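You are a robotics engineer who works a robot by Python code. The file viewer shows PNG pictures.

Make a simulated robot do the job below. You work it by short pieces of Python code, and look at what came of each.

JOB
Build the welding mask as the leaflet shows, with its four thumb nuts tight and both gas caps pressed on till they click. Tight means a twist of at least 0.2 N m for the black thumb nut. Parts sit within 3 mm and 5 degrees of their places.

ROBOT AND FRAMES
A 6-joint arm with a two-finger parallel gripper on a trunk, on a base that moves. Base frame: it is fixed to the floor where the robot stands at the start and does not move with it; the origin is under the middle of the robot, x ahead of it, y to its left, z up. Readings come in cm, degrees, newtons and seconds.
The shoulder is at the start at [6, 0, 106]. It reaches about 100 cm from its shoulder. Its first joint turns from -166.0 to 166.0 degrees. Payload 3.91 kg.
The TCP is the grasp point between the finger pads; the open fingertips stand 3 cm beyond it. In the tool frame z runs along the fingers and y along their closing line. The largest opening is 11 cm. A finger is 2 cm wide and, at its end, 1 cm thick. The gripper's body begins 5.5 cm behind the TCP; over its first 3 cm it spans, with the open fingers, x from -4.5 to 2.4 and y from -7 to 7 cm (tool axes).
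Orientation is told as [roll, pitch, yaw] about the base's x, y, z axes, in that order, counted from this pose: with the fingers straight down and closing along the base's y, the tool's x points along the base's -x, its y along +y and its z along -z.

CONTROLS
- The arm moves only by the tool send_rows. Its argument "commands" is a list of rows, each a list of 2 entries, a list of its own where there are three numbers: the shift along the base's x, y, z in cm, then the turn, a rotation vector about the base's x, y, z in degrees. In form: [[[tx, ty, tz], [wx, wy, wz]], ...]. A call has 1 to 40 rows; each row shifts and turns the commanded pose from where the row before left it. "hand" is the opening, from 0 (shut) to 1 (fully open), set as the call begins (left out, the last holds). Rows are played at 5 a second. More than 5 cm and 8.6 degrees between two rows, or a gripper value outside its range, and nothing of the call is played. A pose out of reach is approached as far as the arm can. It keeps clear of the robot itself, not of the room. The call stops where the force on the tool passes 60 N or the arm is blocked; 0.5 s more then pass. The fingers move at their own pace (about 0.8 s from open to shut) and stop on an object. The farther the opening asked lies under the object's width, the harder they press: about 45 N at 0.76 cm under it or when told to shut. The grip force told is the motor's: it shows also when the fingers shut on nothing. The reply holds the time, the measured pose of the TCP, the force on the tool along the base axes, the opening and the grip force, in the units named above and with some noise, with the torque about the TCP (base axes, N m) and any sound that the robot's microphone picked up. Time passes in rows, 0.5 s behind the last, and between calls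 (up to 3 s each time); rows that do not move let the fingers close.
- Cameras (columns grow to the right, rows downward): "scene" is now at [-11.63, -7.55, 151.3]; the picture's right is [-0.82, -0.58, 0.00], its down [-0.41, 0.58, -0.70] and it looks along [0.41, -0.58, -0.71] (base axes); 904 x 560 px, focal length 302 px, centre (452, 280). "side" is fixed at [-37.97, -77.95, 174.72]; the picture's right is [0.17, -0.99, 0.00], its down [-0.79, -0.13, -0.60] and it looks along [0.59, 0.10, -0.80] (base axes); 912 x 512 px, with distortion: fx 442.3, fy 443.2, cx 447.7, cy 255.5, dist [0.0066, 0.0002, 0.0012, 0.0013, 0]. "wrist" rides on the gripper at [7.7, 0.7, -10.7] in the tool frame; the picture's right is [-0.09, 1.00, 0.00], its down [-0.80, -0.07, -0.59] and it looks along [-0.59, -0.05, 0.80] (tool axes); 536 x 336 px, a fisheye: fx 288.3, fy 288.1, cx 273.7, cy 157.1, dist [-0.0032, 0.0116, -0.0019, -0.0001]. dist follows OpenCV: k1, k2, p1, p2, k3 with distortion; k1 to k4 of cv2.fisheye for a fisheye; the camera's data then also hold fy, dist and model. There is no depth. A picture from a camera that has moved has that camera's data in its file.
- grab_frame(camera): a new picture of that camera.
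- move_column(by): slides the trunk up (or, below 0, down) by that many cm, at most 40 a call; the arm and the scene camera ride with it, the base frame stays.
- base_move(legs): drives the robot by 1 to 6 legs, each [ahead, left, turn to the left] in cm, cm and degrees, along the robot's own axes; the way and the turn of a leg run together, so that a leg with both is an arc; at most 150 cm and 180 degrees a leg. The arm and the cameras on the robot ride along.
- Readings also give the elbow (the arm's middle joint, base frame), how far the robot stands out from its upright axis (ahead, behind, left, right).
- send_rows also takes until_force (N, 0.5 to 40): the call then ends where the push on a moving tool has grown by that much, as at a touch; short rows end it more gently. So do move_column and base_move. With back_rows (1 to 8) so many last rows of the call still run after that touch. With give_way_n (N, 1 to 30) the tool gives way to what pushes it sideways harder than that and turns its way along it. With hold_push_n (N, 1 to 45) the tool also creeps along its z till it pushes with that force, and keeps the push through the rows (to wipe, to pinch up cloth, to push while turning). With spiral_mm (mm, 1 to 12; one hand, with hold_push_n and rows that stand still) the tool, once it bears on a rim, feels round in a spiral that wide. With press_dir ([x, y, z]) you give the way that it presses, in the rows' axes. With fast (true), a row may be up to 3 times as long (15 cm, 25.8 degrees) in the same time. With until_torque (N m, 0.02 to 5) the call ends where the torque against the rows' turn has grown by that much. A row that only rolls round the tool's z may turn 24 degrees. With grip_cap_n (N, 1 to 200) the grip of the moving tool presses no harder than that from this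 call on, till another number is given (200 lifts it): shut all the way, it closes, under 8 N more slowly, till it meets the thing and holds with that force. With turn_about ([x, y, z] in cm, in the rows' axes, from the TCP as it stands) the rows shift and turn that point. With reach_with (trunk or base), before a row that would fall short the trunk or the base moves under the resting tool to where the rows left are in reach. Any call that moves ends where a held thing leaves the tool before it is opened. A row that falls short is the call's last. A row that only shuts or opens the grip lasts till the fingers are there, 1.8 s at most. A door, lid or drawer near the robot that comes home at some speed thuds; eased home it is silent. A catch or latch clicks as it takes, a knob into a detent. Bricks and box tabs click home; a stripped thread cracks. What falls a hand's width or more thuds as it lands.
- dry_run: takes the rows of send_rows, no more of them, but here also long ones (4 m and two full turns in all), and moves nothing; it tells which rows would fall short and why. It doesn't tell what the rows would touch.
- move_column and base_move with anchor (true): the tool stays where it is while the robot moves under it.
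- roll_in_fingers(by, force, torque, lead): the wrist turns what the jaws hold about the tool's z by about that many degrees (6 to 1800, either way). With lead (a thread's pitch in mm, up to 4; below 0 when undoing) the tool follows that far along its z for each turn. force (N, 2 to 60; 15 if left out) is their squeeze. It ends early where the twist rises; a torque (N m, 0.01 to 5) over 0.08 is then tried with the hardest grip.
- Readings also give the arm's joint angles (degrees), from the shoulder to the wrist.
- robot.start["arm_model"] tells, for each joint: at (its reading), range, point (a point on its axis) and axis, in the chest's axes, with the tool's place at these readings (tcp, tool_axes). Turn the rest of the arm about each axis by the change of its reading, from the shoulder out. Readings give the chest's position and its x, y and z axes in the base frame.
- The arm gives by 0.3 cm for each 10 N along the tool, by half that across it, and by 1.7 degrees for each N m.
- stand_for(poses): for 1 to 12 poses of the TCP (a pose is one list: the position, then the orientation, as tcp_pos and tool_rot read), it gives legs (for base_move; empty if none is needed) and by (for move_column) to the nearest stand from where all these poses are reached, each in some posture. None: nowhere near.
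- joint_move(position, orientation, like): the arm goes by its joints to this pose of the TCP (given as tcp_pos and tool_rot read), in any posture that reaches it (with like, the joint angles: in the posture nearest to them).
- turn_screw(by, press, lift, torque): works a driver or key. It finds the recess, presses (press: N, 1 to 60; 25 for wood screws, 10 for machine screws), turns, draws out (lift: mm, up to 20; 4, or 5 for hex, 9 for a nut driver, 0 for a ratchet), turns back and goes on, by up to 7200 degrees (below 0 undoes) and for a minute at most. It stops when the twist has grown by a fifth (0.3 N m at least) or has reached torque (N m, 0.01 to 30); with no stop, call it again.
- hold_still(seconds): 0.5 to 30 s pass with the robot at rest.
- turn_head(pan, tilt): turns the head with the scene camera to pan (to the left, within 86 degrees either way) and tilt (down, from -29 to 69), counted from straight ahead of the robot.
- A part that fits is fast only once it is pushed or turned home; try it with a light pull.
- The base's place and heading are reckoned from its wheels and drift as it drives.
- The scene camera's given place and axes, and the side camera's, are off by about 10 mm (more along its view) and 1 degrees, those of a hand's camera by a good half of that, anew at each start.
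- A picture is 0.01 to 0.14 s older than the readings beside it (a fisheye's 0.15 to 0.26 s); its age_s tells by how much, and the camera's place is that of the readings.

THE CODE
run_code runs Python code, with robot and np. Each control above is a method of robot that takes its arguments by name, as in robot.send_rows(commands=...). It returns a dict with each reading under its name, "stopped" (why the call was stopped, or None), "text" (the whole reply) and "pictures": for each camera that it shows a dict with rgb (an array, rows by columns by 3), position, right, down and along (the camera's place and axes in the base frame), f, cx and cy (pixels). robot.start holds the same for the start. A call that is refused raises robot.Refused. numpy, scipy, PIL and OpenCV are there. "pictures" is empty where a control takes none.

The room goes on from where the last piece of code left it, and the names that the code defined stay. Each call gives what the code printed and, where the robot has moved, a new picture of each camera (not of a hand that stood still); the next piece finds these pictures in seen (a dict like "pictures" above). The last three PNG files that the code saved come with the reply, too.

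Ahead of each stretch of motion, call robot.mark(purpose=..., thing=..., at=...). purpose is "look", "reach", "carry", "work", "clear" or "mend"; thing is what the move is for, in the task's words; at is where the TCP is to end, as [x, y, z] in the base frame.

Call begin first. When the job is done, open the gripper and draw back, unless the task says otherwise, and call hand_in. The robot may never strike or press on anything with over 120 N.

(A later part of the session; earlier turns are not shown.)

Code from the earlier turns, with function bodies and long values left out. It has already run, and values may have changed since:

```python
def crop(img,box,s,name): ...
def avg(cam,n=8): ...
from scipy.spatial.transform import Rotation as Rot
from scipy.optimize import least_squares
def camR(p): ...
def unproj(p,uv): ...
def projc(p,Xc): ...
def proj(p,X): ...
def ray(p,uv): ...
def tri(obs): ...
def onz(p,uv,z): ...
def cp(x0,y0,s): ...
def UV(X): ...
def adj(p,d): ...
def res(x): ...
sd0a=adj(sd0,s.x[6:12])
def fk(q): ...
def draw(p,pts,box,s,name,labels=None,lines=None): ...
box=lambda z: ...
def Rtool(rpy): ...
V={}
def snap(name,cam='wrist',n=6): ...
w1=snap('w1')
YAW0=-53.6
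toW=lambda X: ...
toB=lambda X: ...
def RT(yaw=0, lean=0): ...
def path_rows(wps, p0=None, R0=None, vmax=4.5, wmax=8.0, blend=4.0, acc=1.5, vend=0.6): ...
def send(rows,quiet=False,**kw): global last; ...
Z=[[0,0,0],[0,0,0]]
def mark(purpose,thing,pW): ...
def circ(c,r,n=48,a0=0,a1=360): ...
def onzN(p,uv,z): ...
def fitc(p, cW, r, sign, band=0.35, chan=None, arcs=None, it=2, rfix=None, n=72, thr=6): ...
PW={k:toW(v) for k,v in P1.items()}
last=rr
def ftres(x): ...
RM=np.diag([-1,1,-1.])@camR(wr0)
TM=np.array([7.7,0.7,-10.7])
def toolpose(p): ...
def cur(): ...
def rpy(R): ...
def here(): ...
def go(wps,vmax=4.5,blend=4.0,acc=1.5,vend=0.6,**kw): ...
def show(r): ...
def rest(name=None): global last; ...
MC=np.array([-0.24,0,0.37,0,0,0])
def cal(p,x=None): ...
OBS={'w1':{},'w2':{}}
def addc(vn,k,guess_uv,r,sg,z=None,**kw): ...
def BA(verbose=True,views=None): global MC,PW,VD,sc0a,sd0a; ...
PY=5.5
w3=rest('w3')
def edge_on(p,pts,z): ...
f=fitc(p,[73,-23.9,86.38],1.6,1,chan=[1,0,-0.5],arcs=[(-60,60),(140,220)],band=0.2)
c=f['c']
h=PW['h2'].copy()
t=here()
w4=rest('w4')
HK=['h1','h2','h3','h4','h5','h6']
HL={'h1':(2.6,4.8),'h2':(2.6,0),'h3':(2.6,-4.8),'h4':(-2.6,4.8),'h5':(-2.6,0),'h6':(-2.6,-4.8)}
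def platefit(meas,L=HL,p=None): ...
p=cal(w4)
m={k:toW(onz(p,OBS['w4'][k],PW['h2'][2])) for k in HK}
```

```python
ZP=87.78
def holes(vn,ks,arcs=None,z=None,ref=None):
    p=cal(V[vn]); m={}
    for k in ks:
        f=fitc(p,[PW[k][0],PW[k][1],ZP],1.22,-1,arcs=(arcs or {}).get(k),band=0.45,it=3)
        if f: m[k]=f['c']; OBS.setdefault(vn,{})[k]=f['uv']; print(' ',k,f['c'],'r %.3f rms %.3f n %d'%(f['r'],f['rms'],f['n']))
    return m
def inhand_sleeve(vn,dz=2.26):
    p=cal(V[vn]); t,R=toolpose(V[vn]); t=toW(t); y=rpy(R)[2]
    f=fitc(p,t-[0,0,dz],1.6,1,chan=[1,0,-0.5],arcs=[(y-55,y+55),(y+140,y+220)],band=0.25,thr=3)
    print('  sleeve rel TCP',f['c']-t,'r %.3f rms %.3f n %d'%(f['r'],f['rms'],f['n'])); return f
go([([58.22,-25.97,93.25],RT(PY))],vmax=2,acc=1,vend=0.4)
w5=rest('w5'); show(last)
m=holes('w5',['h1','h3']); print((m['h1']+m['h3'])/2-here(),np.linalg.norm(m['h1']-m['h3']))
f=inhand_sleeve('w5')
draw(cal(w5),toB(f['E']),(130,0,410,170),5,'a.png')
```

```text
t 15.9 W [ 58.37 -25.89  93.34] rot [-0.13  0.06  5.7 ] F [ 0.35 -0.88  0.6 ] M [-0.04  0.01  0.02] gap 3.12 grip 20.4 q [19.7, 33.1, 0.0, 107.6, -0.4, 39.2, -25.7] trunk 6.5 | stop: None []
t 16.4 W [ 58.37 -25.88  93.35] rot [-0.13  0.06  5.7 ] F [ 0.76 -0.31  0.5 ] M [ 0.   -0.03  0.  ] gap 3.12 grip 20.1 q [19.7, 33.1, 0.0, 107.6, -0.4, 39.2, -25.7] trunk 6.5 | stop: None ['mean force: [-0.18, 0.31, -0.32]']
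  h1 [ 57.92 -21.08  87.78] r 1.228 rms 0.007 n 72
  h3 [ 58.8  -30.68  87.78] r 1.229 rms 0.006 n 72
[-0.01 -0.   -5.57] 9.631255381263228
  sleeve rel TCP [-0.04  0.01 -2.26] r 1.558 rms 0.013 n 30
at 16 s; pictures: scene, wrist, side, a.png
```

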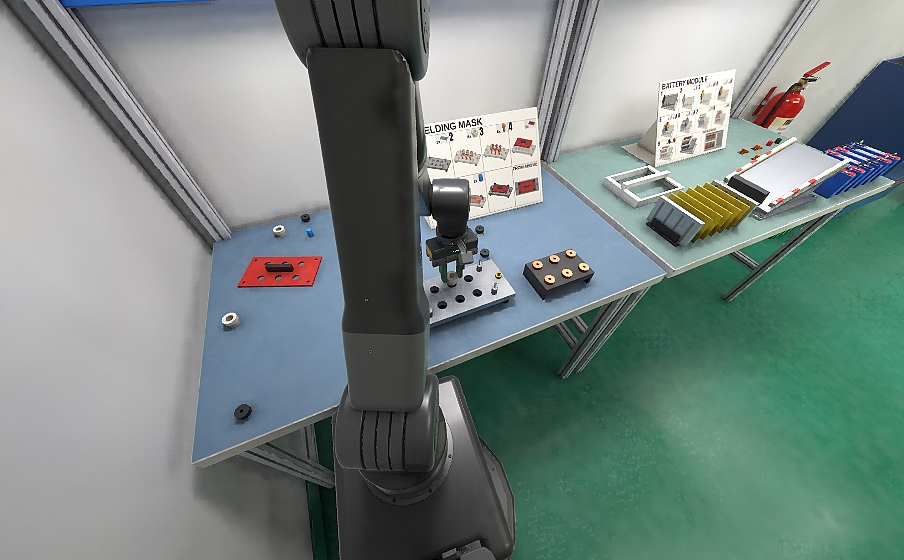

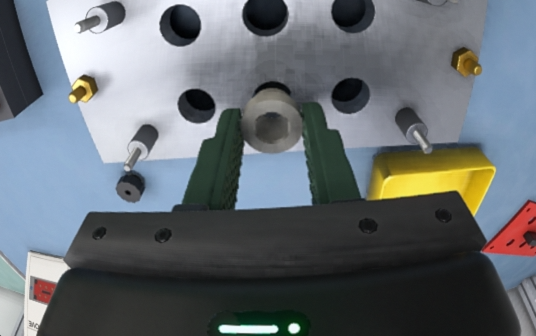

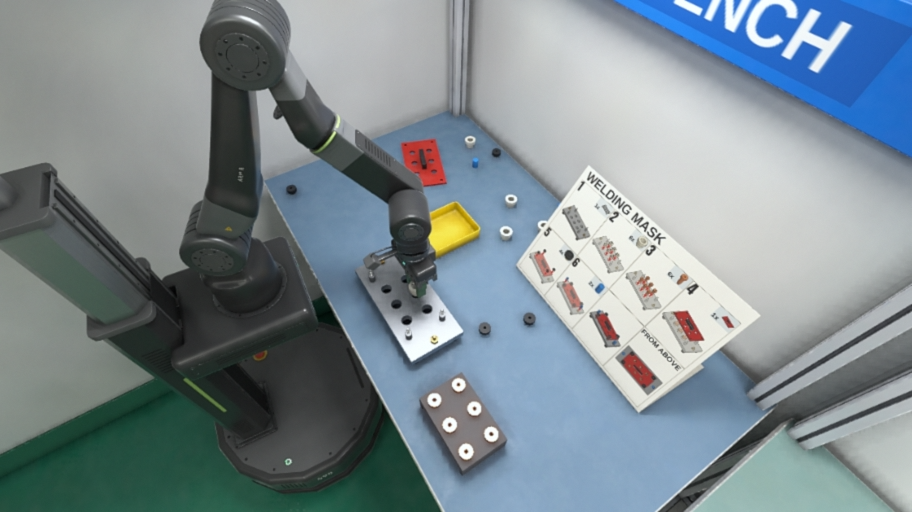

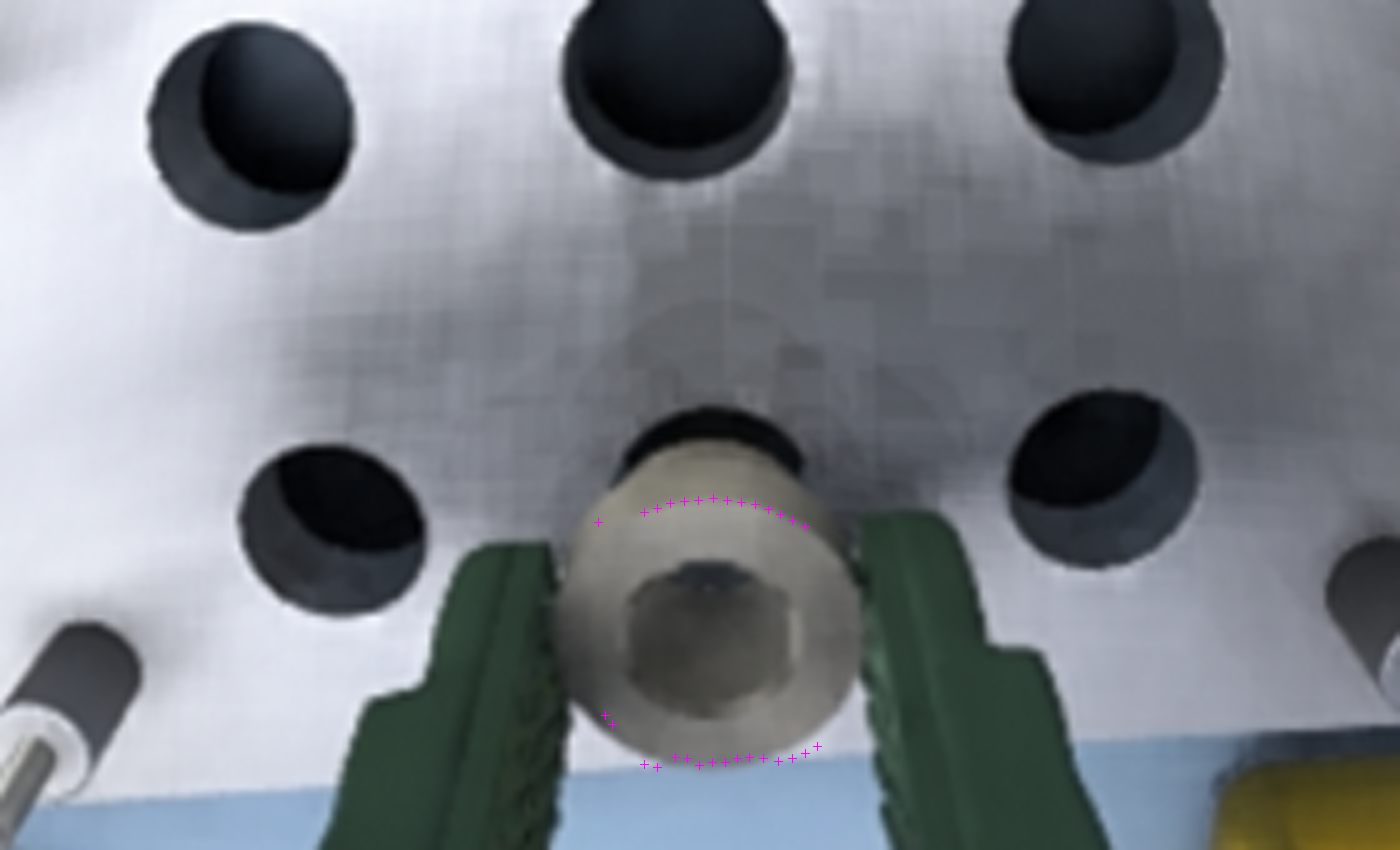

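```python
# commanded pose, rebuilt from the rows sent so far
cp_=np.array(w1['tcp']); cR=Rtool([0,0,-54.16]); V['w1']['cmd']=(cp_.copy(),cR.copy())
cp_=cp_+toB([72.4,-24.1,94.5])-w1['tcp']; cR=RT(0)@Rtool(w1['rot']).T@cR; V['w2']['cmd']=(cp_.copy(),cR.copy())
for a_,b_,tg in [('w2','w3',[72.96,-23.91,88.7]),('w3','w4',[h[0],h[1],97]),('w4','w5',[58.22,-25.97,93.25])]:
    t,R=toolpose(V[a_]); cp_=cp_+toB(tg)-t; cR=RT(PY)@R.T@cR; V[b_]['cmd']=(cp_.copy(),cR.copy())
for v in ['w1','w2','w3','w4','w5']:
    t,R=toolpose(V[v]); print(v,toW(V[v]['cmd'][0]),rpy(V[v]['cmd'][1]),'cam',toW(t),rpy(R),'read',toW(V[v]['tcp']),V[v]['rot']-[0,0,YAW0])
send([[[0,0,-0.25],[0,0,0]]]*11,until_force=6)
print(last['text'])
w6=rest('w6'); show(last)
crop(w6['rgb'],(130,0,410,170),5,'a.png')
```

```text
w1 [ 59.62 -22.18 113.88] [ 0.    0.   -0.56] cam [ 59.56 -22.28 114.01] [ 0.05  0.06 -0.64] read [ 59.62 -22.18 113.88] [ 0.   0.2 -0.6]
w2 [ 72.4 -24.1  94.5] [-0.   -0.2   0.04] cam [ 72.48 -24.18  94.61] [ 0.1  -0.09 -0.09] read [ 72.55 -24.23  94.38] [-0.1 -0.2 -0.1]
w3 [ 72.88 -23.83  88.59] [-0.09 -0.11  5.63] cam [ 73.03 -23.91  88.66] [ 0.14 -0.06  5.73] read [ 72.92 -23.88  88.56] [0.1 0.  5.7]
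w4 [ 58.28 -25.89  96.93] [-0.24 -0.05  5.4 ] cam [ 58.02 -25.89  97.08] [-0.15  0.11  5.18] read [ 58.27 -25.83  96.98] [-0.2  0.   5.2]
w5 [ 58.47 -25.97  93.1 ] [-0.09 -0.15  5.72] cam [ 58.37 -25.88  93.35] [-0.13  0.06  5.7 ] read [ 58.63 -25.92  93.16] [-0.3  0.1  5.8]
t 19.1 W [ 58.35 -25.89  91.05] rot [-0.14  0.09  5.74] F [ 0.44  0.42 -0.2 ] M [0.03 0.   0.03] gap 3.12 grip 20.2 q [19.7, 36.0, 0.0, 108.3, -0.3, 35.6, -25.8] trunk 6.5 | stop: stopped in row 11: the force on the tool changed by as much as was asked; the commanded pose now lies on the row's line, as far along as the tool got ["stopped in row 11: the force on the tool changed by as much as was asked; the commanded pose now lies on the row's line, as far along as the tool got"]
time: 19.1
tcp_pos: [13.87, -62.46, 91.14]
tool_rot: [-0.3, 0.1, -47.8]
ft_force: [0.6, -0.1, -0.2]
moment: [0.02, -0.02, 0.03]
finger_gap: 3.12
grip_force: 20.2
joint angles: [19.7, 36.0, 0.0, 108.3, -0.3, 35.6, -25.8]
elbow: [15.44, -43.97, 143.77]
joints allow a turn about the tool's z of: [200.0, -140.0]
trunk travel left (down, up): [-47.5, 6.5]
robot x, y, heading: [5.91, -18.98, -54.3]
stands out: [47.7, 28.0, 28.0, 28.0]
chest position: [6.0, -19.07, 106.08]
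chest axes: [[0.5855, -0.8107, -0.0009], [0.8107, 0.5855, 0.0005], [0.0001, -0.001, 1.0]]
head pan, tilt: [-18.1, 50.0]
stopped in row 11: the force on the tool changed by as much as was asked; the commanded pose now lies on the row's line, as far along as the tool got
t 19.6 W [ 58.36 -25.9   91.05] rot [-0.13  0.09  5.74] F [-0.6  0.2 -0.3] M [ 0.04 -0.03 -0.01] gap 3.12 grip 20.6 q [19.8, 36.0, 0.0, 108.3, -0.3, 35.6, -25.8] trunk 6.5 | stop: None ['mean force: [1.02, 0.14, -0.59]']
at 20 s; pictures: scene, wrist, side, a.png
```

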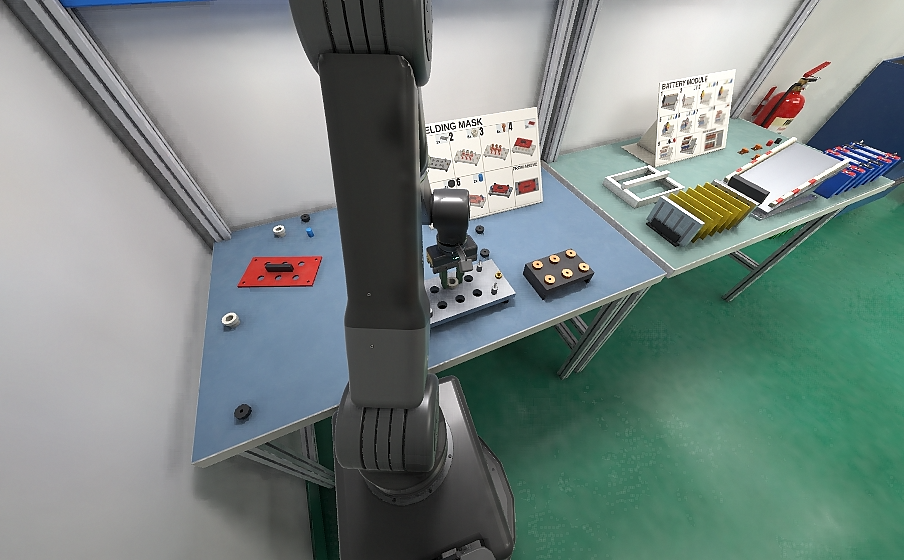

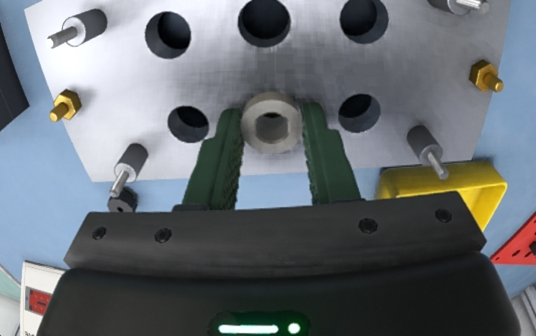

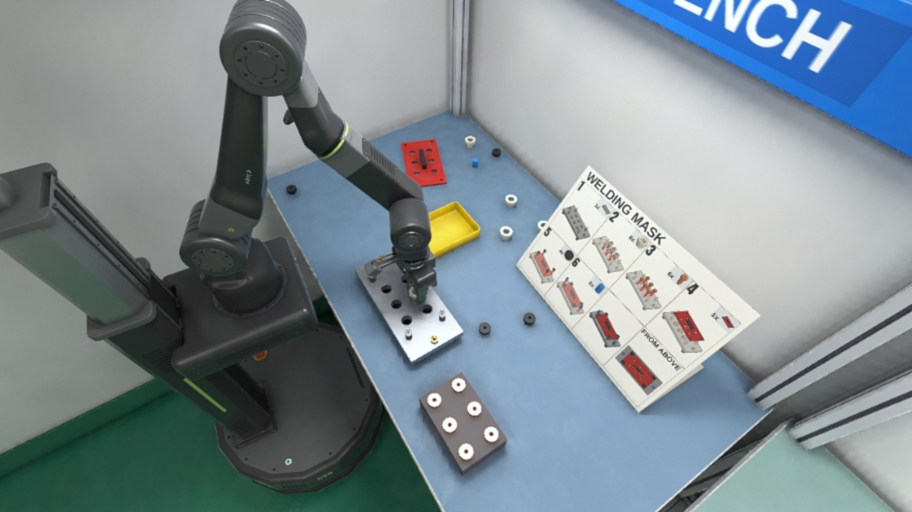

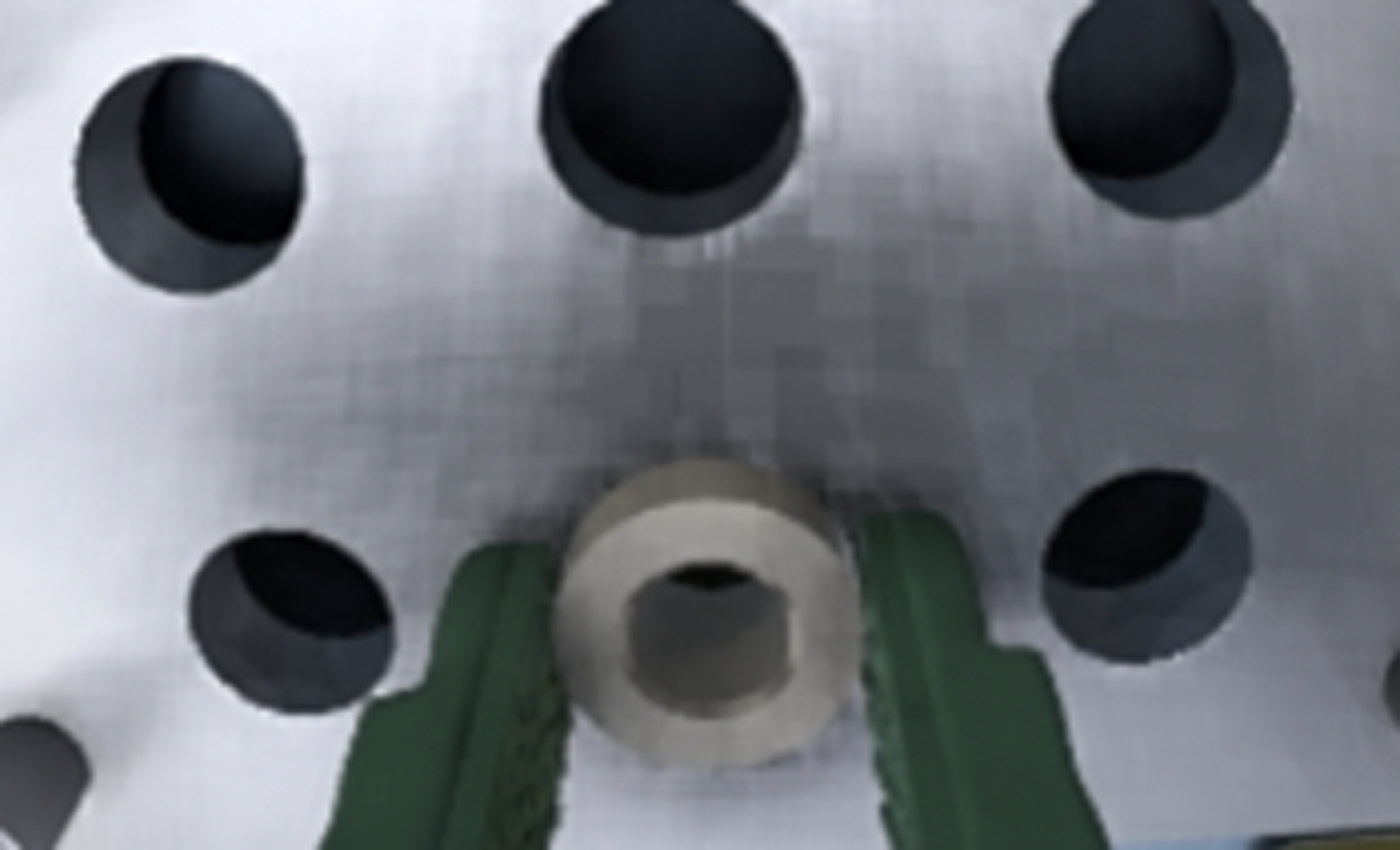

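```python
dz=toolpose(w6)[0][2]-toolpose(w5)[0][2]
CMD=[V['w5']['cmd'][0]+[0,0,dz],V['w5']['cmd'][1].copy()]; V['w6']['cmd']=(CMD[0].copy(),CMD[1].copy())
m=holes('w5',['h4','h5','h6']); m=holes('w6',['h1','h3','h4','h5','h6'],arcs={'h3':[(80,330)]})
repose=toolpose
def toolpose(p):
    return (p['cmd'][0].copy(),p['cmd'][1].copy()) if 'cmd' in p else repose(p)
BA()
crop(w6['rgb'],(10,0,190,230),6,'a.png'); crop(w6['rgb'],(380,0,536,200),6,'b.png'); crop(w4['rgb'],(80,0,470,160),4,'c.png')
```

```text
h4 [ 52.72 -21.57  87.78] r 1.236 rms 0.005 n 46
  h5 [ 53.17 -26.36  87.78] r 1.237 rms 0.004 n 49
  h6 [ 53.61 -31.14  87.78] r 1.235 rms 0.005 n 67
  h1 [ 57.91 -21.14  87.78] r 1.214 rms 0.009 n 72
  h3 [ 58.79 -30.64  87.78] r 1.215 rms 0.005 n 50
  h4 [ 52.76 -21.62  87.78] r 1.223 rms 0.004 n 52
  h5 [ 53.21 -26.36  87.78] r 1.229 rms 0.003 n 55
  h6 [ 53.65 -31.1   87.78] r 1.224 rms 0.004 n 72
cost 26.3 MC [-0.23  0.01  0.35 -0.12  0.2  -0.21] +- [0.05 0.04 0.06 0.12 0.14 0.15] fw 0.92
w1 [-0.   -0.01 -0.   -0.01  0.    0.03] {'h1': 0.3, 'h2': 0.1, 'h3': 0.1, 'z1': 0.0, 'z2': 0.0, 'z3': 0.0, 'z4': 0.1, 'z5': 0.0, 'z6': 0.0, 'sF': 0.3, 'sE': 0.0, 'n4': 0.1, 'r1': 0.1, 'r2': 0.3, 'r3': 0.2, 'r4': 0.2, 'p1': 0.4, 'p2': 0.5}
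w2 [-0.01 -0.02 -0.02  0.    0.01 -0.04] {'sF': 0.1, 'n4': 0.1, 'n3': 0.0, 'p2': 0.5, 'c1': 0.1, 'n2': 0.1}
w3 [ 0.01 -0.01 -0.   -0.   -0.02  0.02] {'n4': 0.0}
w4 [ 0.01  0.05 -0.    0.01 -0.01 -0.08] {'h1': 0.1, 'h3': 0.1, 'h2': 0.1, 'h4': 0.1, 'h5': 0.1, 'h6': 0.2, 'n4': 0.2}
w5 [ 0.01 -0.01  0.   -0.02 -0.01  0.03] {'h1': 0.1, 'h3': 0.0, 'h4': 0.0, 'h5': 0.0, 'h6': 0.1}
w6 [-0.03  0.03  0.14  0.01  0.02  0.03] {'h1': 0.1, 'h3': 0.1, 'h4': 0.1, 'h5': 0.1, 'h6': 0.1}
sA [65.54 27.98 86.22] [0.24 0.24 0.15]
sB [96.66 18.15 86.22] [0.27 0.24 0.15]
sC [94.59 -9.13 86.22] [0.21 0.18 0.15]
sD [ 97.16 -21.19  86.22] [0.2  0.17 0.15]
sE [ 87.44 -18.39  86.22] [0.15 0.09 0.15]
sF [ 72.95 -23.85  86.22] [0.08 0.04 0.15]
n1 [41.79 23.23 85.51] [0.21 0.22 0.09]
n2 [101.78  10.72  85.52] [0.24 0.22 0.09]
n3 [ 79.19 -42.08  85.51] [0.09 0.1  0.09]
n4 [ 68.85 -39.63  85.51] [0.06 0.07 0.09]
c1 [93.66  9.29 86.22] [0.25 0.23 0.19]
r1 [86.7  24.73 84.21] [0.25 0.25 0.19]
r2 [81.8   8.04 84.21] [0.2  0.18 0.19]
r3 [73.8  10.46 84.21] [0.18 0.18 0.19]
r4 [78.64 27.12 84.21] [0.24 0.25 0.19]
h1 [ 58.01 -21.19  87.61] [0.05 0.04 0.1 ]
h2 [ 58.47 -25.96  87.61] [0.05 0.04 0.1 ]
h3 [ 58.91 -30.74  87.6 ] [0.05 0.04 0.1 ]
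h4 [ 52.85 -21.68  87.6 ] [0.05 0.05 0.1 ]
h5 [ 53.3  -26.45  87.61] [0.05 0.04 0.1 ]
h6 [ 53.75 -31.21  87.6 ] [0.05 0.04 0.1 ]
z1 [ 56.91 -49.76  89.  ] [0.09 0.09 0.12]
z2 [ 57.43 -55.25  89.  ] [0.11 0.1  0.12]
z3 [ 57.94 -60.72  89.  ] [0.12 0.12 0.12]
z4 [ 51.32 -50.27  89.  ] [0.09 0.09 0.12]
z5 [ 51.84 -55.76  89.  ] [0.11 0.1  0.12]
z6 [ 52.37 -61.25  89.  ] [0.12 0.12 0.12]
p1 [ 60.97 -11.87  87.61] [0.1  0.09 0.1 ]
p2 [ 63.6  -39.31  87.61] [0.08 0.08 0.1 ]
p3 [ 50.76 -40.56  87.6 ] [0.11 0.1  0.1 ]
l1 [ 99.96 -26.58 110.13] [0.24 0.17 0.2 ]
l2 [102.27 -68.55 110.37] [0.3  0.2  0.27]
l3 [ 85.12 -27.55  84.02] [0.2  0.15 0.26]
l4 [ 87.29 -69.61  84.56] [0.25 0.19 0.34]
c2 [106.28 -17.17  86.22] [0.49 0.24 0.19]
at 20 s; pictures: a.png, b.png, c.png
```

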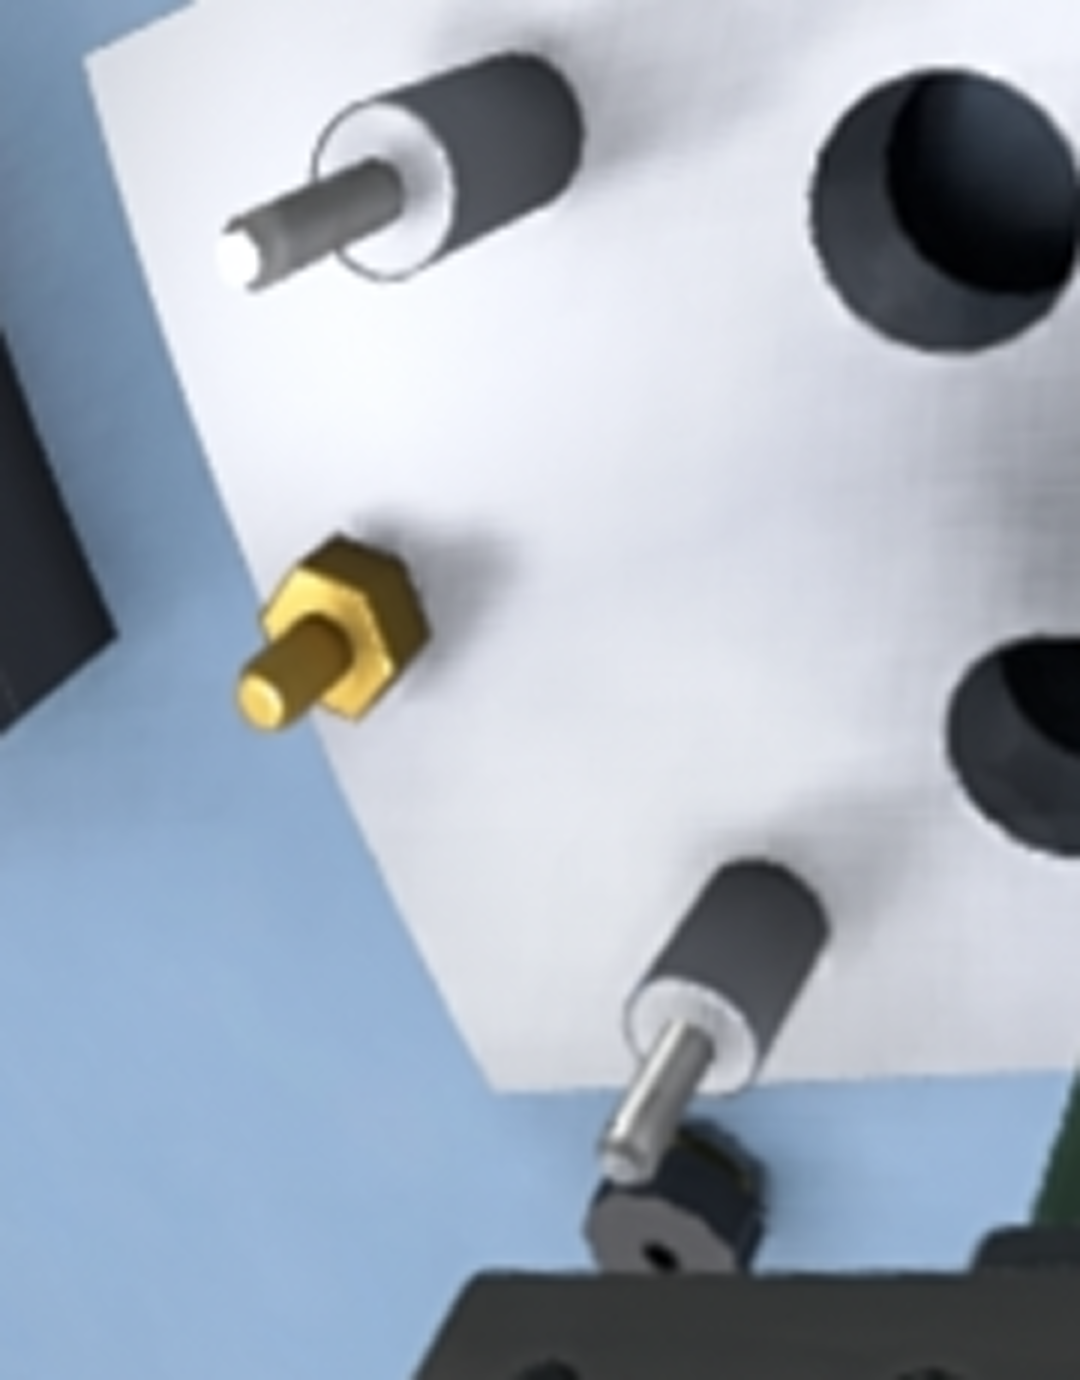

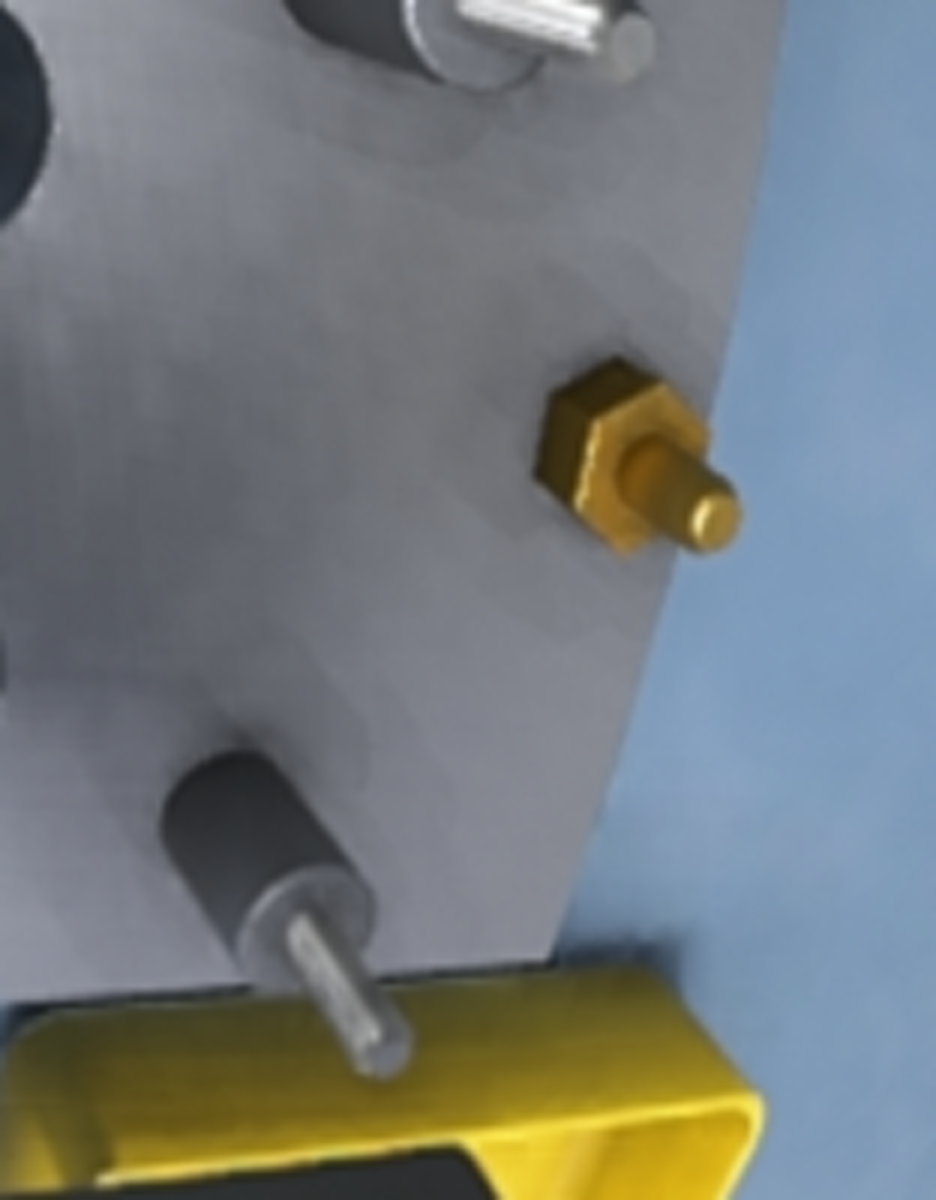

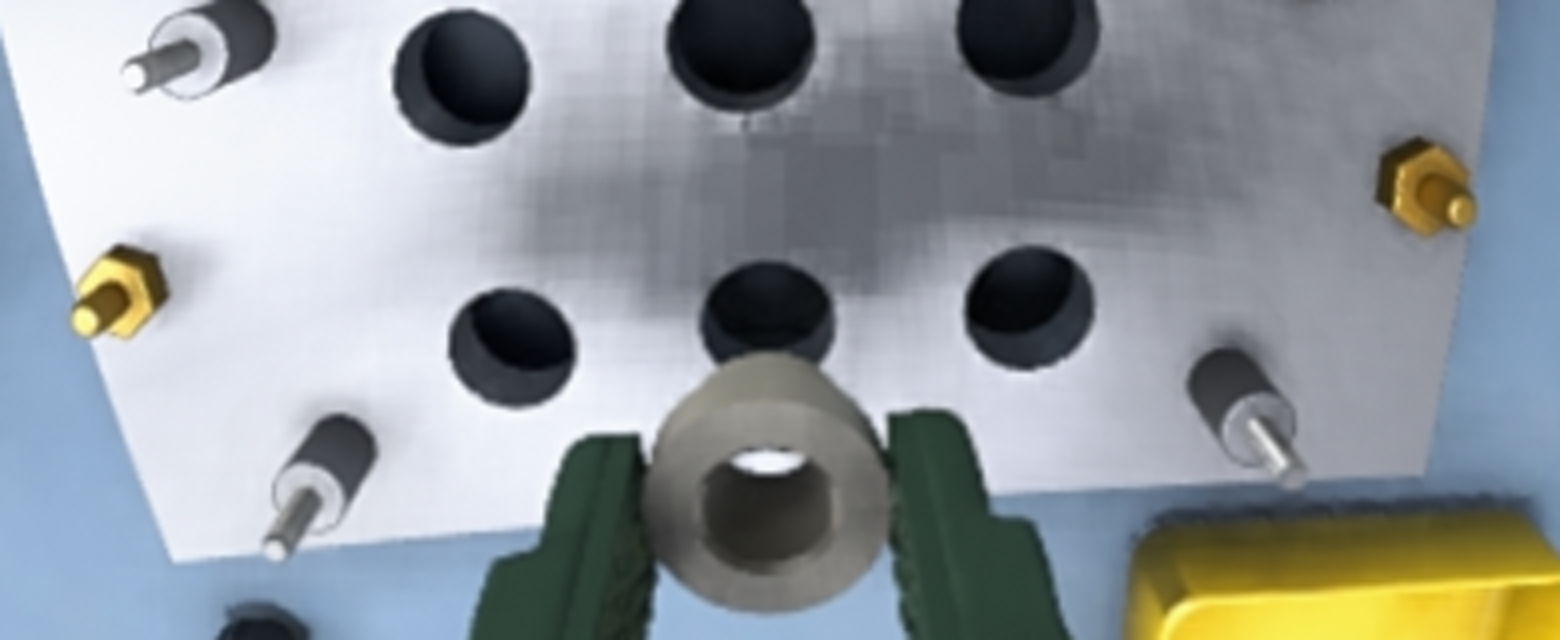

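```python
CMD[0]=CMD[0]+[0,0,0.14]; V['w6']['cmd']=(CMD[0].copy(),CMD[1].copy()); VD['w6'][2]-=0.14
def calv(v): return adj(cal(V[v]),VD[v]) if v in VD else cal(V[v])
PL,e_=platefit({k:PW[k] for k in HK}); ZP=PW['h2'][2]; print(PL,e_,ZP); PY=PL[2]
def onplate(x,y,dz=0):
    c,s=np.cos(np.radians(PL[2])),np.sin(np.radians(PL[2])); return np.array([PL[0]+c*x-s*y,PL[1]+s*x+c*y,ZP+dz])
a=cp(10,0,6);b=cp(380,0,6);c=cp(80,0,4)
so=[('w6',-1,-1,'t',a(237,258)),('w6',-1,-1,'s',a(384,191)),('w6',1,-1,'t',a(622,1163)),('w6',1,-1,'s',a(691,1035)),('w6',0,-1,'p',a(260,701)),
('w6',-1,1,'t',b(630,45)),('w6',1,1,'t',b(383,1053)),('w6',1,1,'s',b(305,930)),('w6',0,1,'p',b(716,521)),
('w4',-1,-1,'t',c(134,75)),('w4',1,-1,'t',c(275,547)),('w4',0,-1,'p',c(84,320)),('w4',1,1,'t',c(1292,475)),('w4',0,1,'p',c(1461,209)),('w4',-1,-1,'s',c(190,56)),('w4',1,-1,'s',c(310,497)),('w4',1,1,'s',c(1258,428))]
def f(x):
    return np.concatenate([proj(calv(v),toB(onplate(0,j*x[4],x[5]) if t=='p' else onplate(i*x[0],j*x[1],x[2] if t=='t' else x[3])))[0]-uv for v,i,j,t,uv in so])
s=least_squares(f,[4.2,8.6,4,2,12,2]); print(s.x,s.fun); STUD=s.x
def pose_apply(rows):
    for t,w in rows:
        CMD[0]=CMD[0]+np.array(t); CMD[1]=Rot.from_rotvec(np.radians(w)).as_matrix()@CMD[1]
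def campose(): return repose(robot.grab_frame(camera='wrist')['pictures']['wrist'])
def cur(): return CMD[0].copy(),CMD[1].copy()
def show(r):
    t,R=cur(); t2,R2=campose()
    extra=[l for l in r['text'].split('\n') if not l.startswith(('time','tcp_pos','tool_rot','ft_force','moment','finger_gap','grip_force','joint angles','elbow','trunk travel','robot x','stands out','chest','head pan','joints allow'))]
    print('t',r.get('time'),'cmd',toW(t),rpy(R),'cam-cmd',toW(t2-t),'read-cmd',toW(r['tcp_pos']-t),'F',toW(r['ft_force']),'M',toW(r['moment']),'gap',r['finger_gap'],'grip',r['grip_force'],'q',r['joint angles'],'trunk',r['trunk travel left (down, up)'][1],extra)
def send(rows,quiet=False,**kw):
    global last
    for i in range(0,len(rows),40):
        ch=rows[i:i+40]; b0=(campose()[0]+np.array(last['tcp_pos']))/2
        last=robot.send_rows(commands=ch,**kw)
        if last['stopped'] or 'hold_push_n' in kw:
            d=(campose()[0]+np.array(last['tcp_pos']))/2-b0
            pts=np.cumsum([[0,0,0]]+[r[0] for r in ch],0); tt=np.linspace(0,len(ch),40*len(ch)+1)
            X=np.c_[[np.interp(tt,np.arange(len(ch)+1),pts[:,j]) for j in range(3)]].T
            if 'hold_push_n' in kw: pose_apply([[[0,0,0],r[1]] for r in ch]); CMD[0]=CMD[0]+d
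            else:
                tb=tt[np.argmin(np.linalg.norm(X-d,axis=1))]; n=int(tb); pose_apply(ch[:n])
                if n<len(ch): pose_apply([[np.array(ch[n][0])*(tb-n),np.array(ch[n][1])*(tb-n)]])
            break
        pose_apply(ch)
    if not quiet: show(last)
    return last
_snap=snap
def snap(name,cam='wrist',n=5):
    q=_snap(name,cam,n)
    if cam=='wrist': q['cmd']=cur()
    return q
def go(wps,vmax=4.5,blend=4.0,acc=1.5,vend=0.6,still=0,pre=0,**kw):
    p0,R0=cur(); return send([Z]*pre+path_rows(wps,p0=p0,R0=R0,vmax=vmax,blend=blend,acc=acc,vend=vend)+[Z]*still,**kw)
```

```text
[ 55.88 -26.2    5.38   1.  ] 0.00765257239011774 87.60577077590398
[ 4.19  8.7   3.81  2.   12.33  1.89] [ 0.65  0.17 -0.29  0.03 -0.16  0.03  0.37  0.11  0.03 -0.05 -0.31 -0.11  0.65  0.02  0.08 -0.29 -0.19 -0.12  0.28  0.28  0.25  0.23  0.17 -0.14  0.37  0.69
  0.39  0.67 -0.32 -0.32 -0.12 -0.34 -0.11  0.15]
at 20 s; pictures: none, as the robot has not moved
```

```python
e=cp(200,50,8); Rc=RM@Rot.from_rotvec(np.radians(MC[3:6])).as_matrix(); tc=TM+MC[:3]
def ontool(uv,ax,val):
    d=Rc@unproj(w1,uv)[0]; return tc+d*(val-tc[ax])/d[ax]
for q in [(818,428),(950,430),(1020,630),(1108,652),(1200,960)]: print(ontool(e(*q),0,1.0))
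t=here()
mark("clear","white sleeve 1",[t[0],t[1],96])
send([Z],hand=0.345,quiet=True)
go([([t[0],t[1],93.2],RT(PY))],vmax=2.5,acc=1.2,vend=1.5,quiet=True) if False else None
s_=PW['sE']
mark("reach","white sleeve 2",[s_[0],s_[1],88.6])
go([([t[0],t[1],98],RT(PY)),([s_[0],s_[1],98],None),([s_[0],s_[1],93.5],None)],still=2)
w7=snap('w7')
crop(w7['rgb'],(0,0,300,240),4,'a.png'); sd=snap('sd2','side'); crop(sd['rgb'],(420,100,640,320),5,'b.png')
```

```text
[1.   1.61 2.83]
[1.   2.43 2.69]
[1.   2.49 0.22]
[ 1.    2.92 -0.05]
[ 1.    2.87 -2.64]
t 23.5 cmd [ 87.44 -18.39  93.5 ] [0.   0.   5.38] cam-cmd [0.06 0.02 0.3 ] read-cmd [ 0.04 -0.04  0.23] F [ 0.18  0.24 -0.1 ] M [-0.02 -0.03  0.01] gap 3.77 grip 0.1 q [4.3, 56.2, 0.0, 58.8, -0.2, 65.2, -10.0] trunk 6.5 ['mean force: [0.01, -0.55, 0.38]']
at 24 s; pictures: scene, wrist, side, a.png, b.png
```

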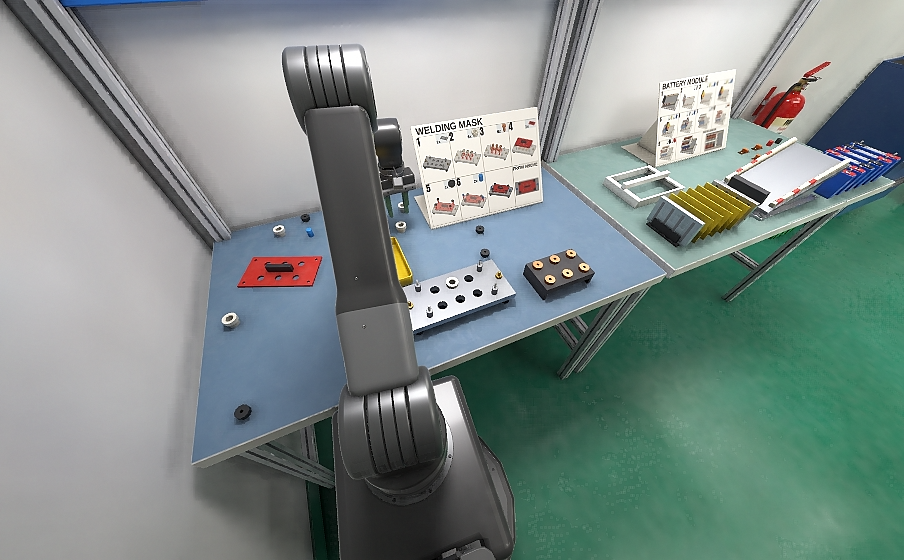

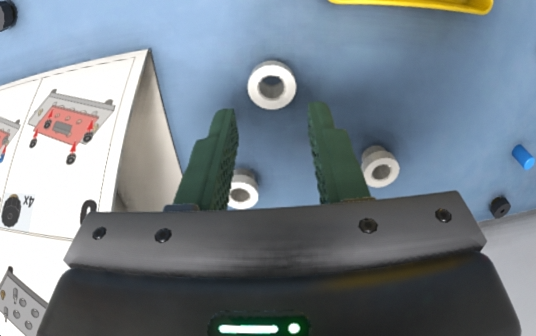

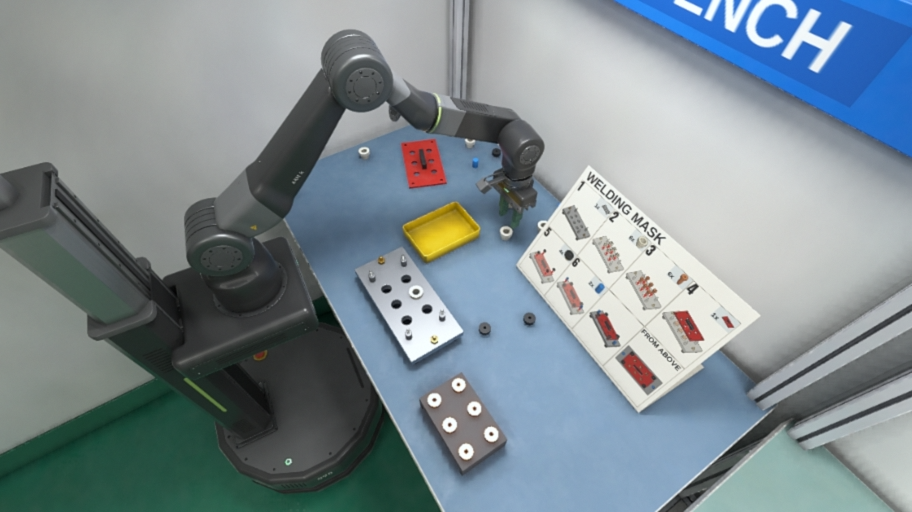

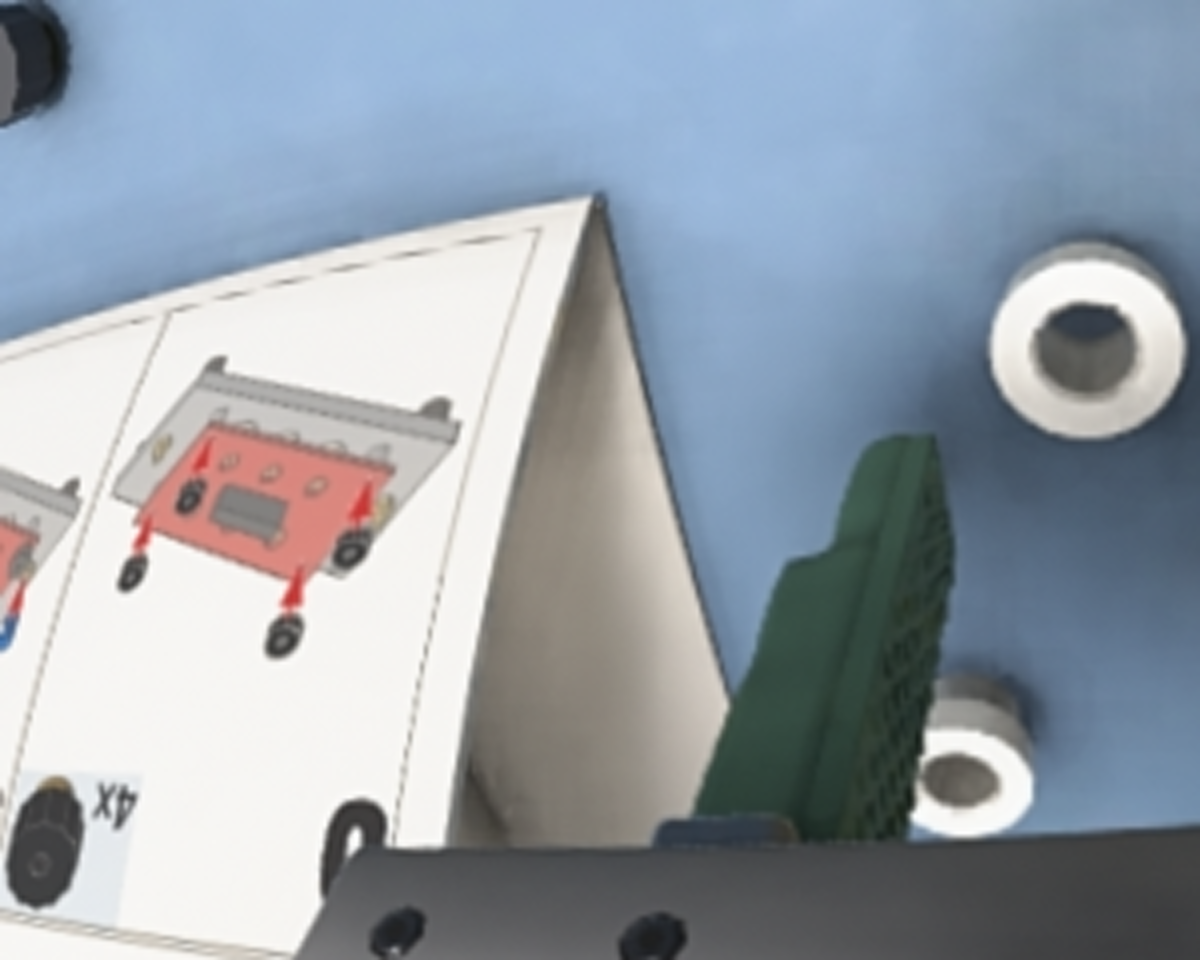

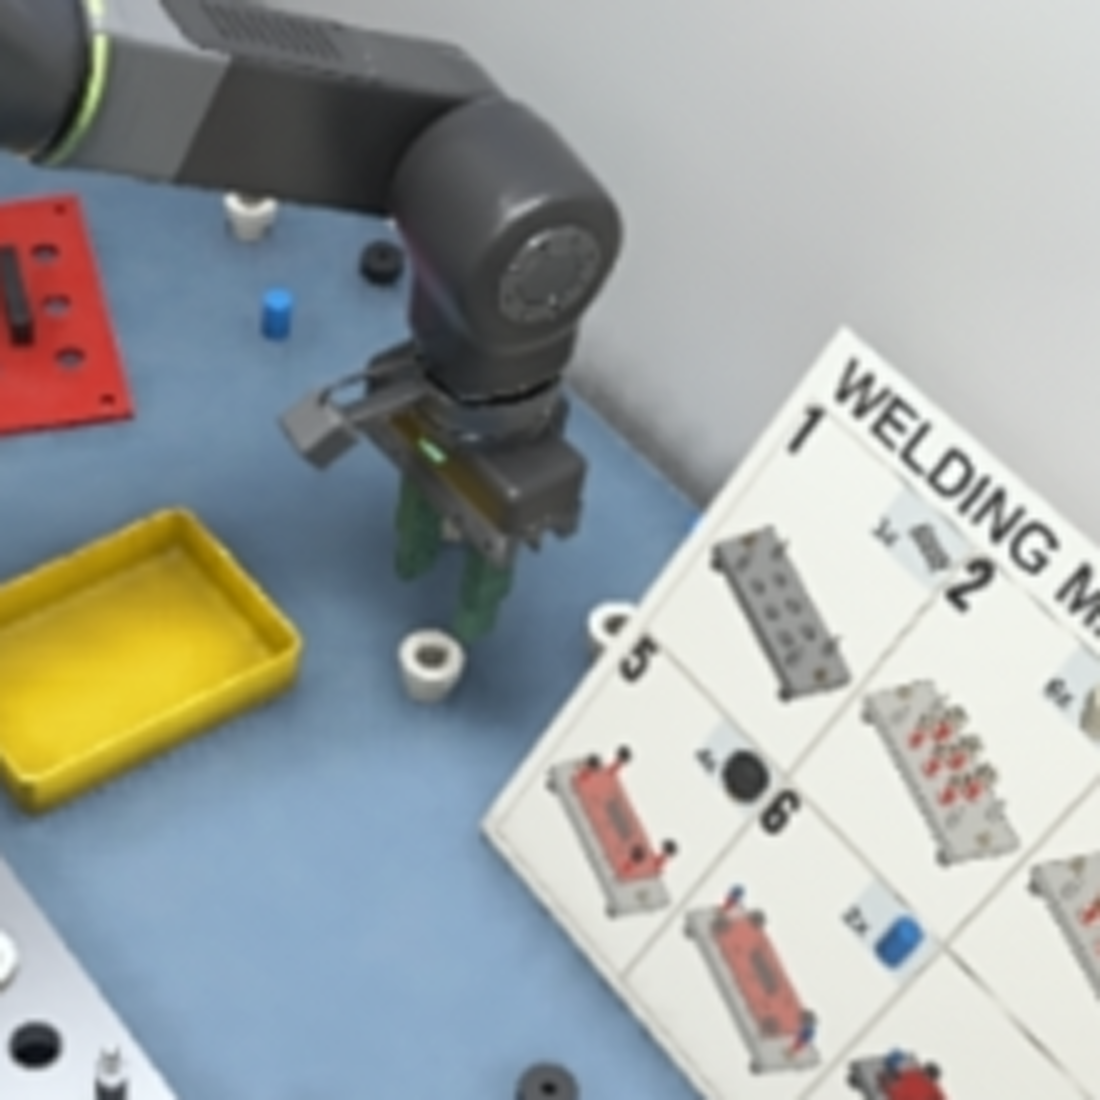

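```python
ZS=86.3
def sleeve(vn,k,z=None,arcs=None,guess=None):
    p=cal(V[vn]); z=ZS if z is None else z
    c=np.array([*PW[k][:2],z]) if guess is None else toW(onz(p,guess,z))
    f=fitc(p,c,1.6,1,arcs=arcs,band=0.4,it=3); OBS.setdefault(vn,{})[k]=f['uv']
    o=toW(p['position']); c2=o+(f['c']-o)*1.6/f['r']
    print(' ',k,f['c'],'r %.3f rms %.3f n %d'%(f['r'],f['rms'],f['n']),'by size',c2); return f
fE=sleeve('w7','sE'); sleeve('w7','sC'); sleeve('w7','sD',arcs=[(-30,200)])
def chest():
    return np.array(last['chest position']),np.array(last['chest axes'])
cpos,cax=chest(); _,_,pts=fk(last['joint angles']); wp=cpos+cax@pts[5]; print('wrist',toW(wp))
j1=np.radians(-54.16-last['joint angles'][0]); ax=np.array([np.sin(j1),-np.cos(j1),0])
for d_ in [4,5,6,7,8]: print(d_,proj(sd0a,wp+ax*d_))
print(toW(onz(cal(w7),(149.5,48),84.0)))
```

```text
sE [ 87.3  -18.44  86.3 ] r 1.592 rms 0.006 n 72 by size [ 87.34 -18.44  86.22]
  sC [94.49 -9.24 86.3 ] r 1.599 rms 0.011 n 72 by size [94.51 -9.23 86.28]
  sD [ 97.14 -21.14  86.3 ] r 1.630 rms 0.011 n 46 by size [ 96.83 -21.09  86.62]
wrist [  8.78  62.56 114.47]
4 [[89.87 57.77]]
5 [[89.58 59.76]]
6 [[89.3  61.77]]
7 [[89.01 63.8 ]]
8 [[88.72 65.85]]
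[ 84.82 -27.43  84.  ]
at 24 s; pictures: none, as the robot has not moved
```

```python
wp=cpos+cax.T@pts[5]; print('wrist',toW(wp))
for d_ in [4,5,6,7,8]: print(d_,proj(sd0a,wp+ax*d_))
g=np.array([87.32,-18.44,88.55])
go([(g,None)],vmax=2.0,acc=1.0,vend=0.4,hand=0.41,quiet=True)
send([Z],hand=0.0,grip_cap_n=22)
w8=snap('w8'); f=inhand_sleeve('w8')
assert 3.0<last['finger_gap']<3.25
h=onplate(2.6,4.8)
mark("carry","white sleeve 2",[h[0],h[1],90.9])
go([([g[0],g[1],98],None),([h[0],h[1],98],None),([h[0],h[1],93.2],None)],still=2,blend=3)
w9=snap('w9')
m=holes('w9',['h3','h4','h5','h6']); print({k:m[k]-PW[k] for k in m})
crop(w9['rgb'],(130,0,410,170),5,'a.png')
```

```text
wrist [ 87.76 -18.22 114.27]
4 [[530.19 154.96]]
5 [[532.55 158.02]]
6 [[534.95 161.11]]
7 [[537.37 164.24]]
8 [[539.82 167.41]]
t 26.1 cmd [ 87.32 -18.44  88.55] [0.   0.   5.38] cam-cmd [-0.15 -0.15 -0.01] read-cmd [ 0.05 -0.23  0.  ] F [ 0.52 -0.14  0.  ] M [0.03 0.01 0.  ] gap 3.06 grip 20.0 q [4.5, 60.0, 0.0, 60.7, -0.3, 59.2, -10.0] trunk 6.5 ['mean force: [0.13, 0.03, -0.17]']
  sleeve rel TCP [ 0.18  0.   -2.26] r 1.601 rms 0.008 n 38
t 28.1 cmd [ 71.45 -19.92  98.  ] [0.   0.   5.38] cam-cmd [-0.11  0.03 -0.25] read-cmd [-0.1  -0.04 -0.36] F [-0.42 -0.06 -0.6 ] M [0.01 0.   0.  ] gap 0.02 grip 0.1 q [7.9, 36.5, 0.0, 89.5, 0.0, 53.8, -13.7] trunk 6.5 ['stopped in row 8: the held thing left the tool; the commanded pose is now the measured one']
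{}
at 28 s; pictures: scene, wrist, side, a.png
```

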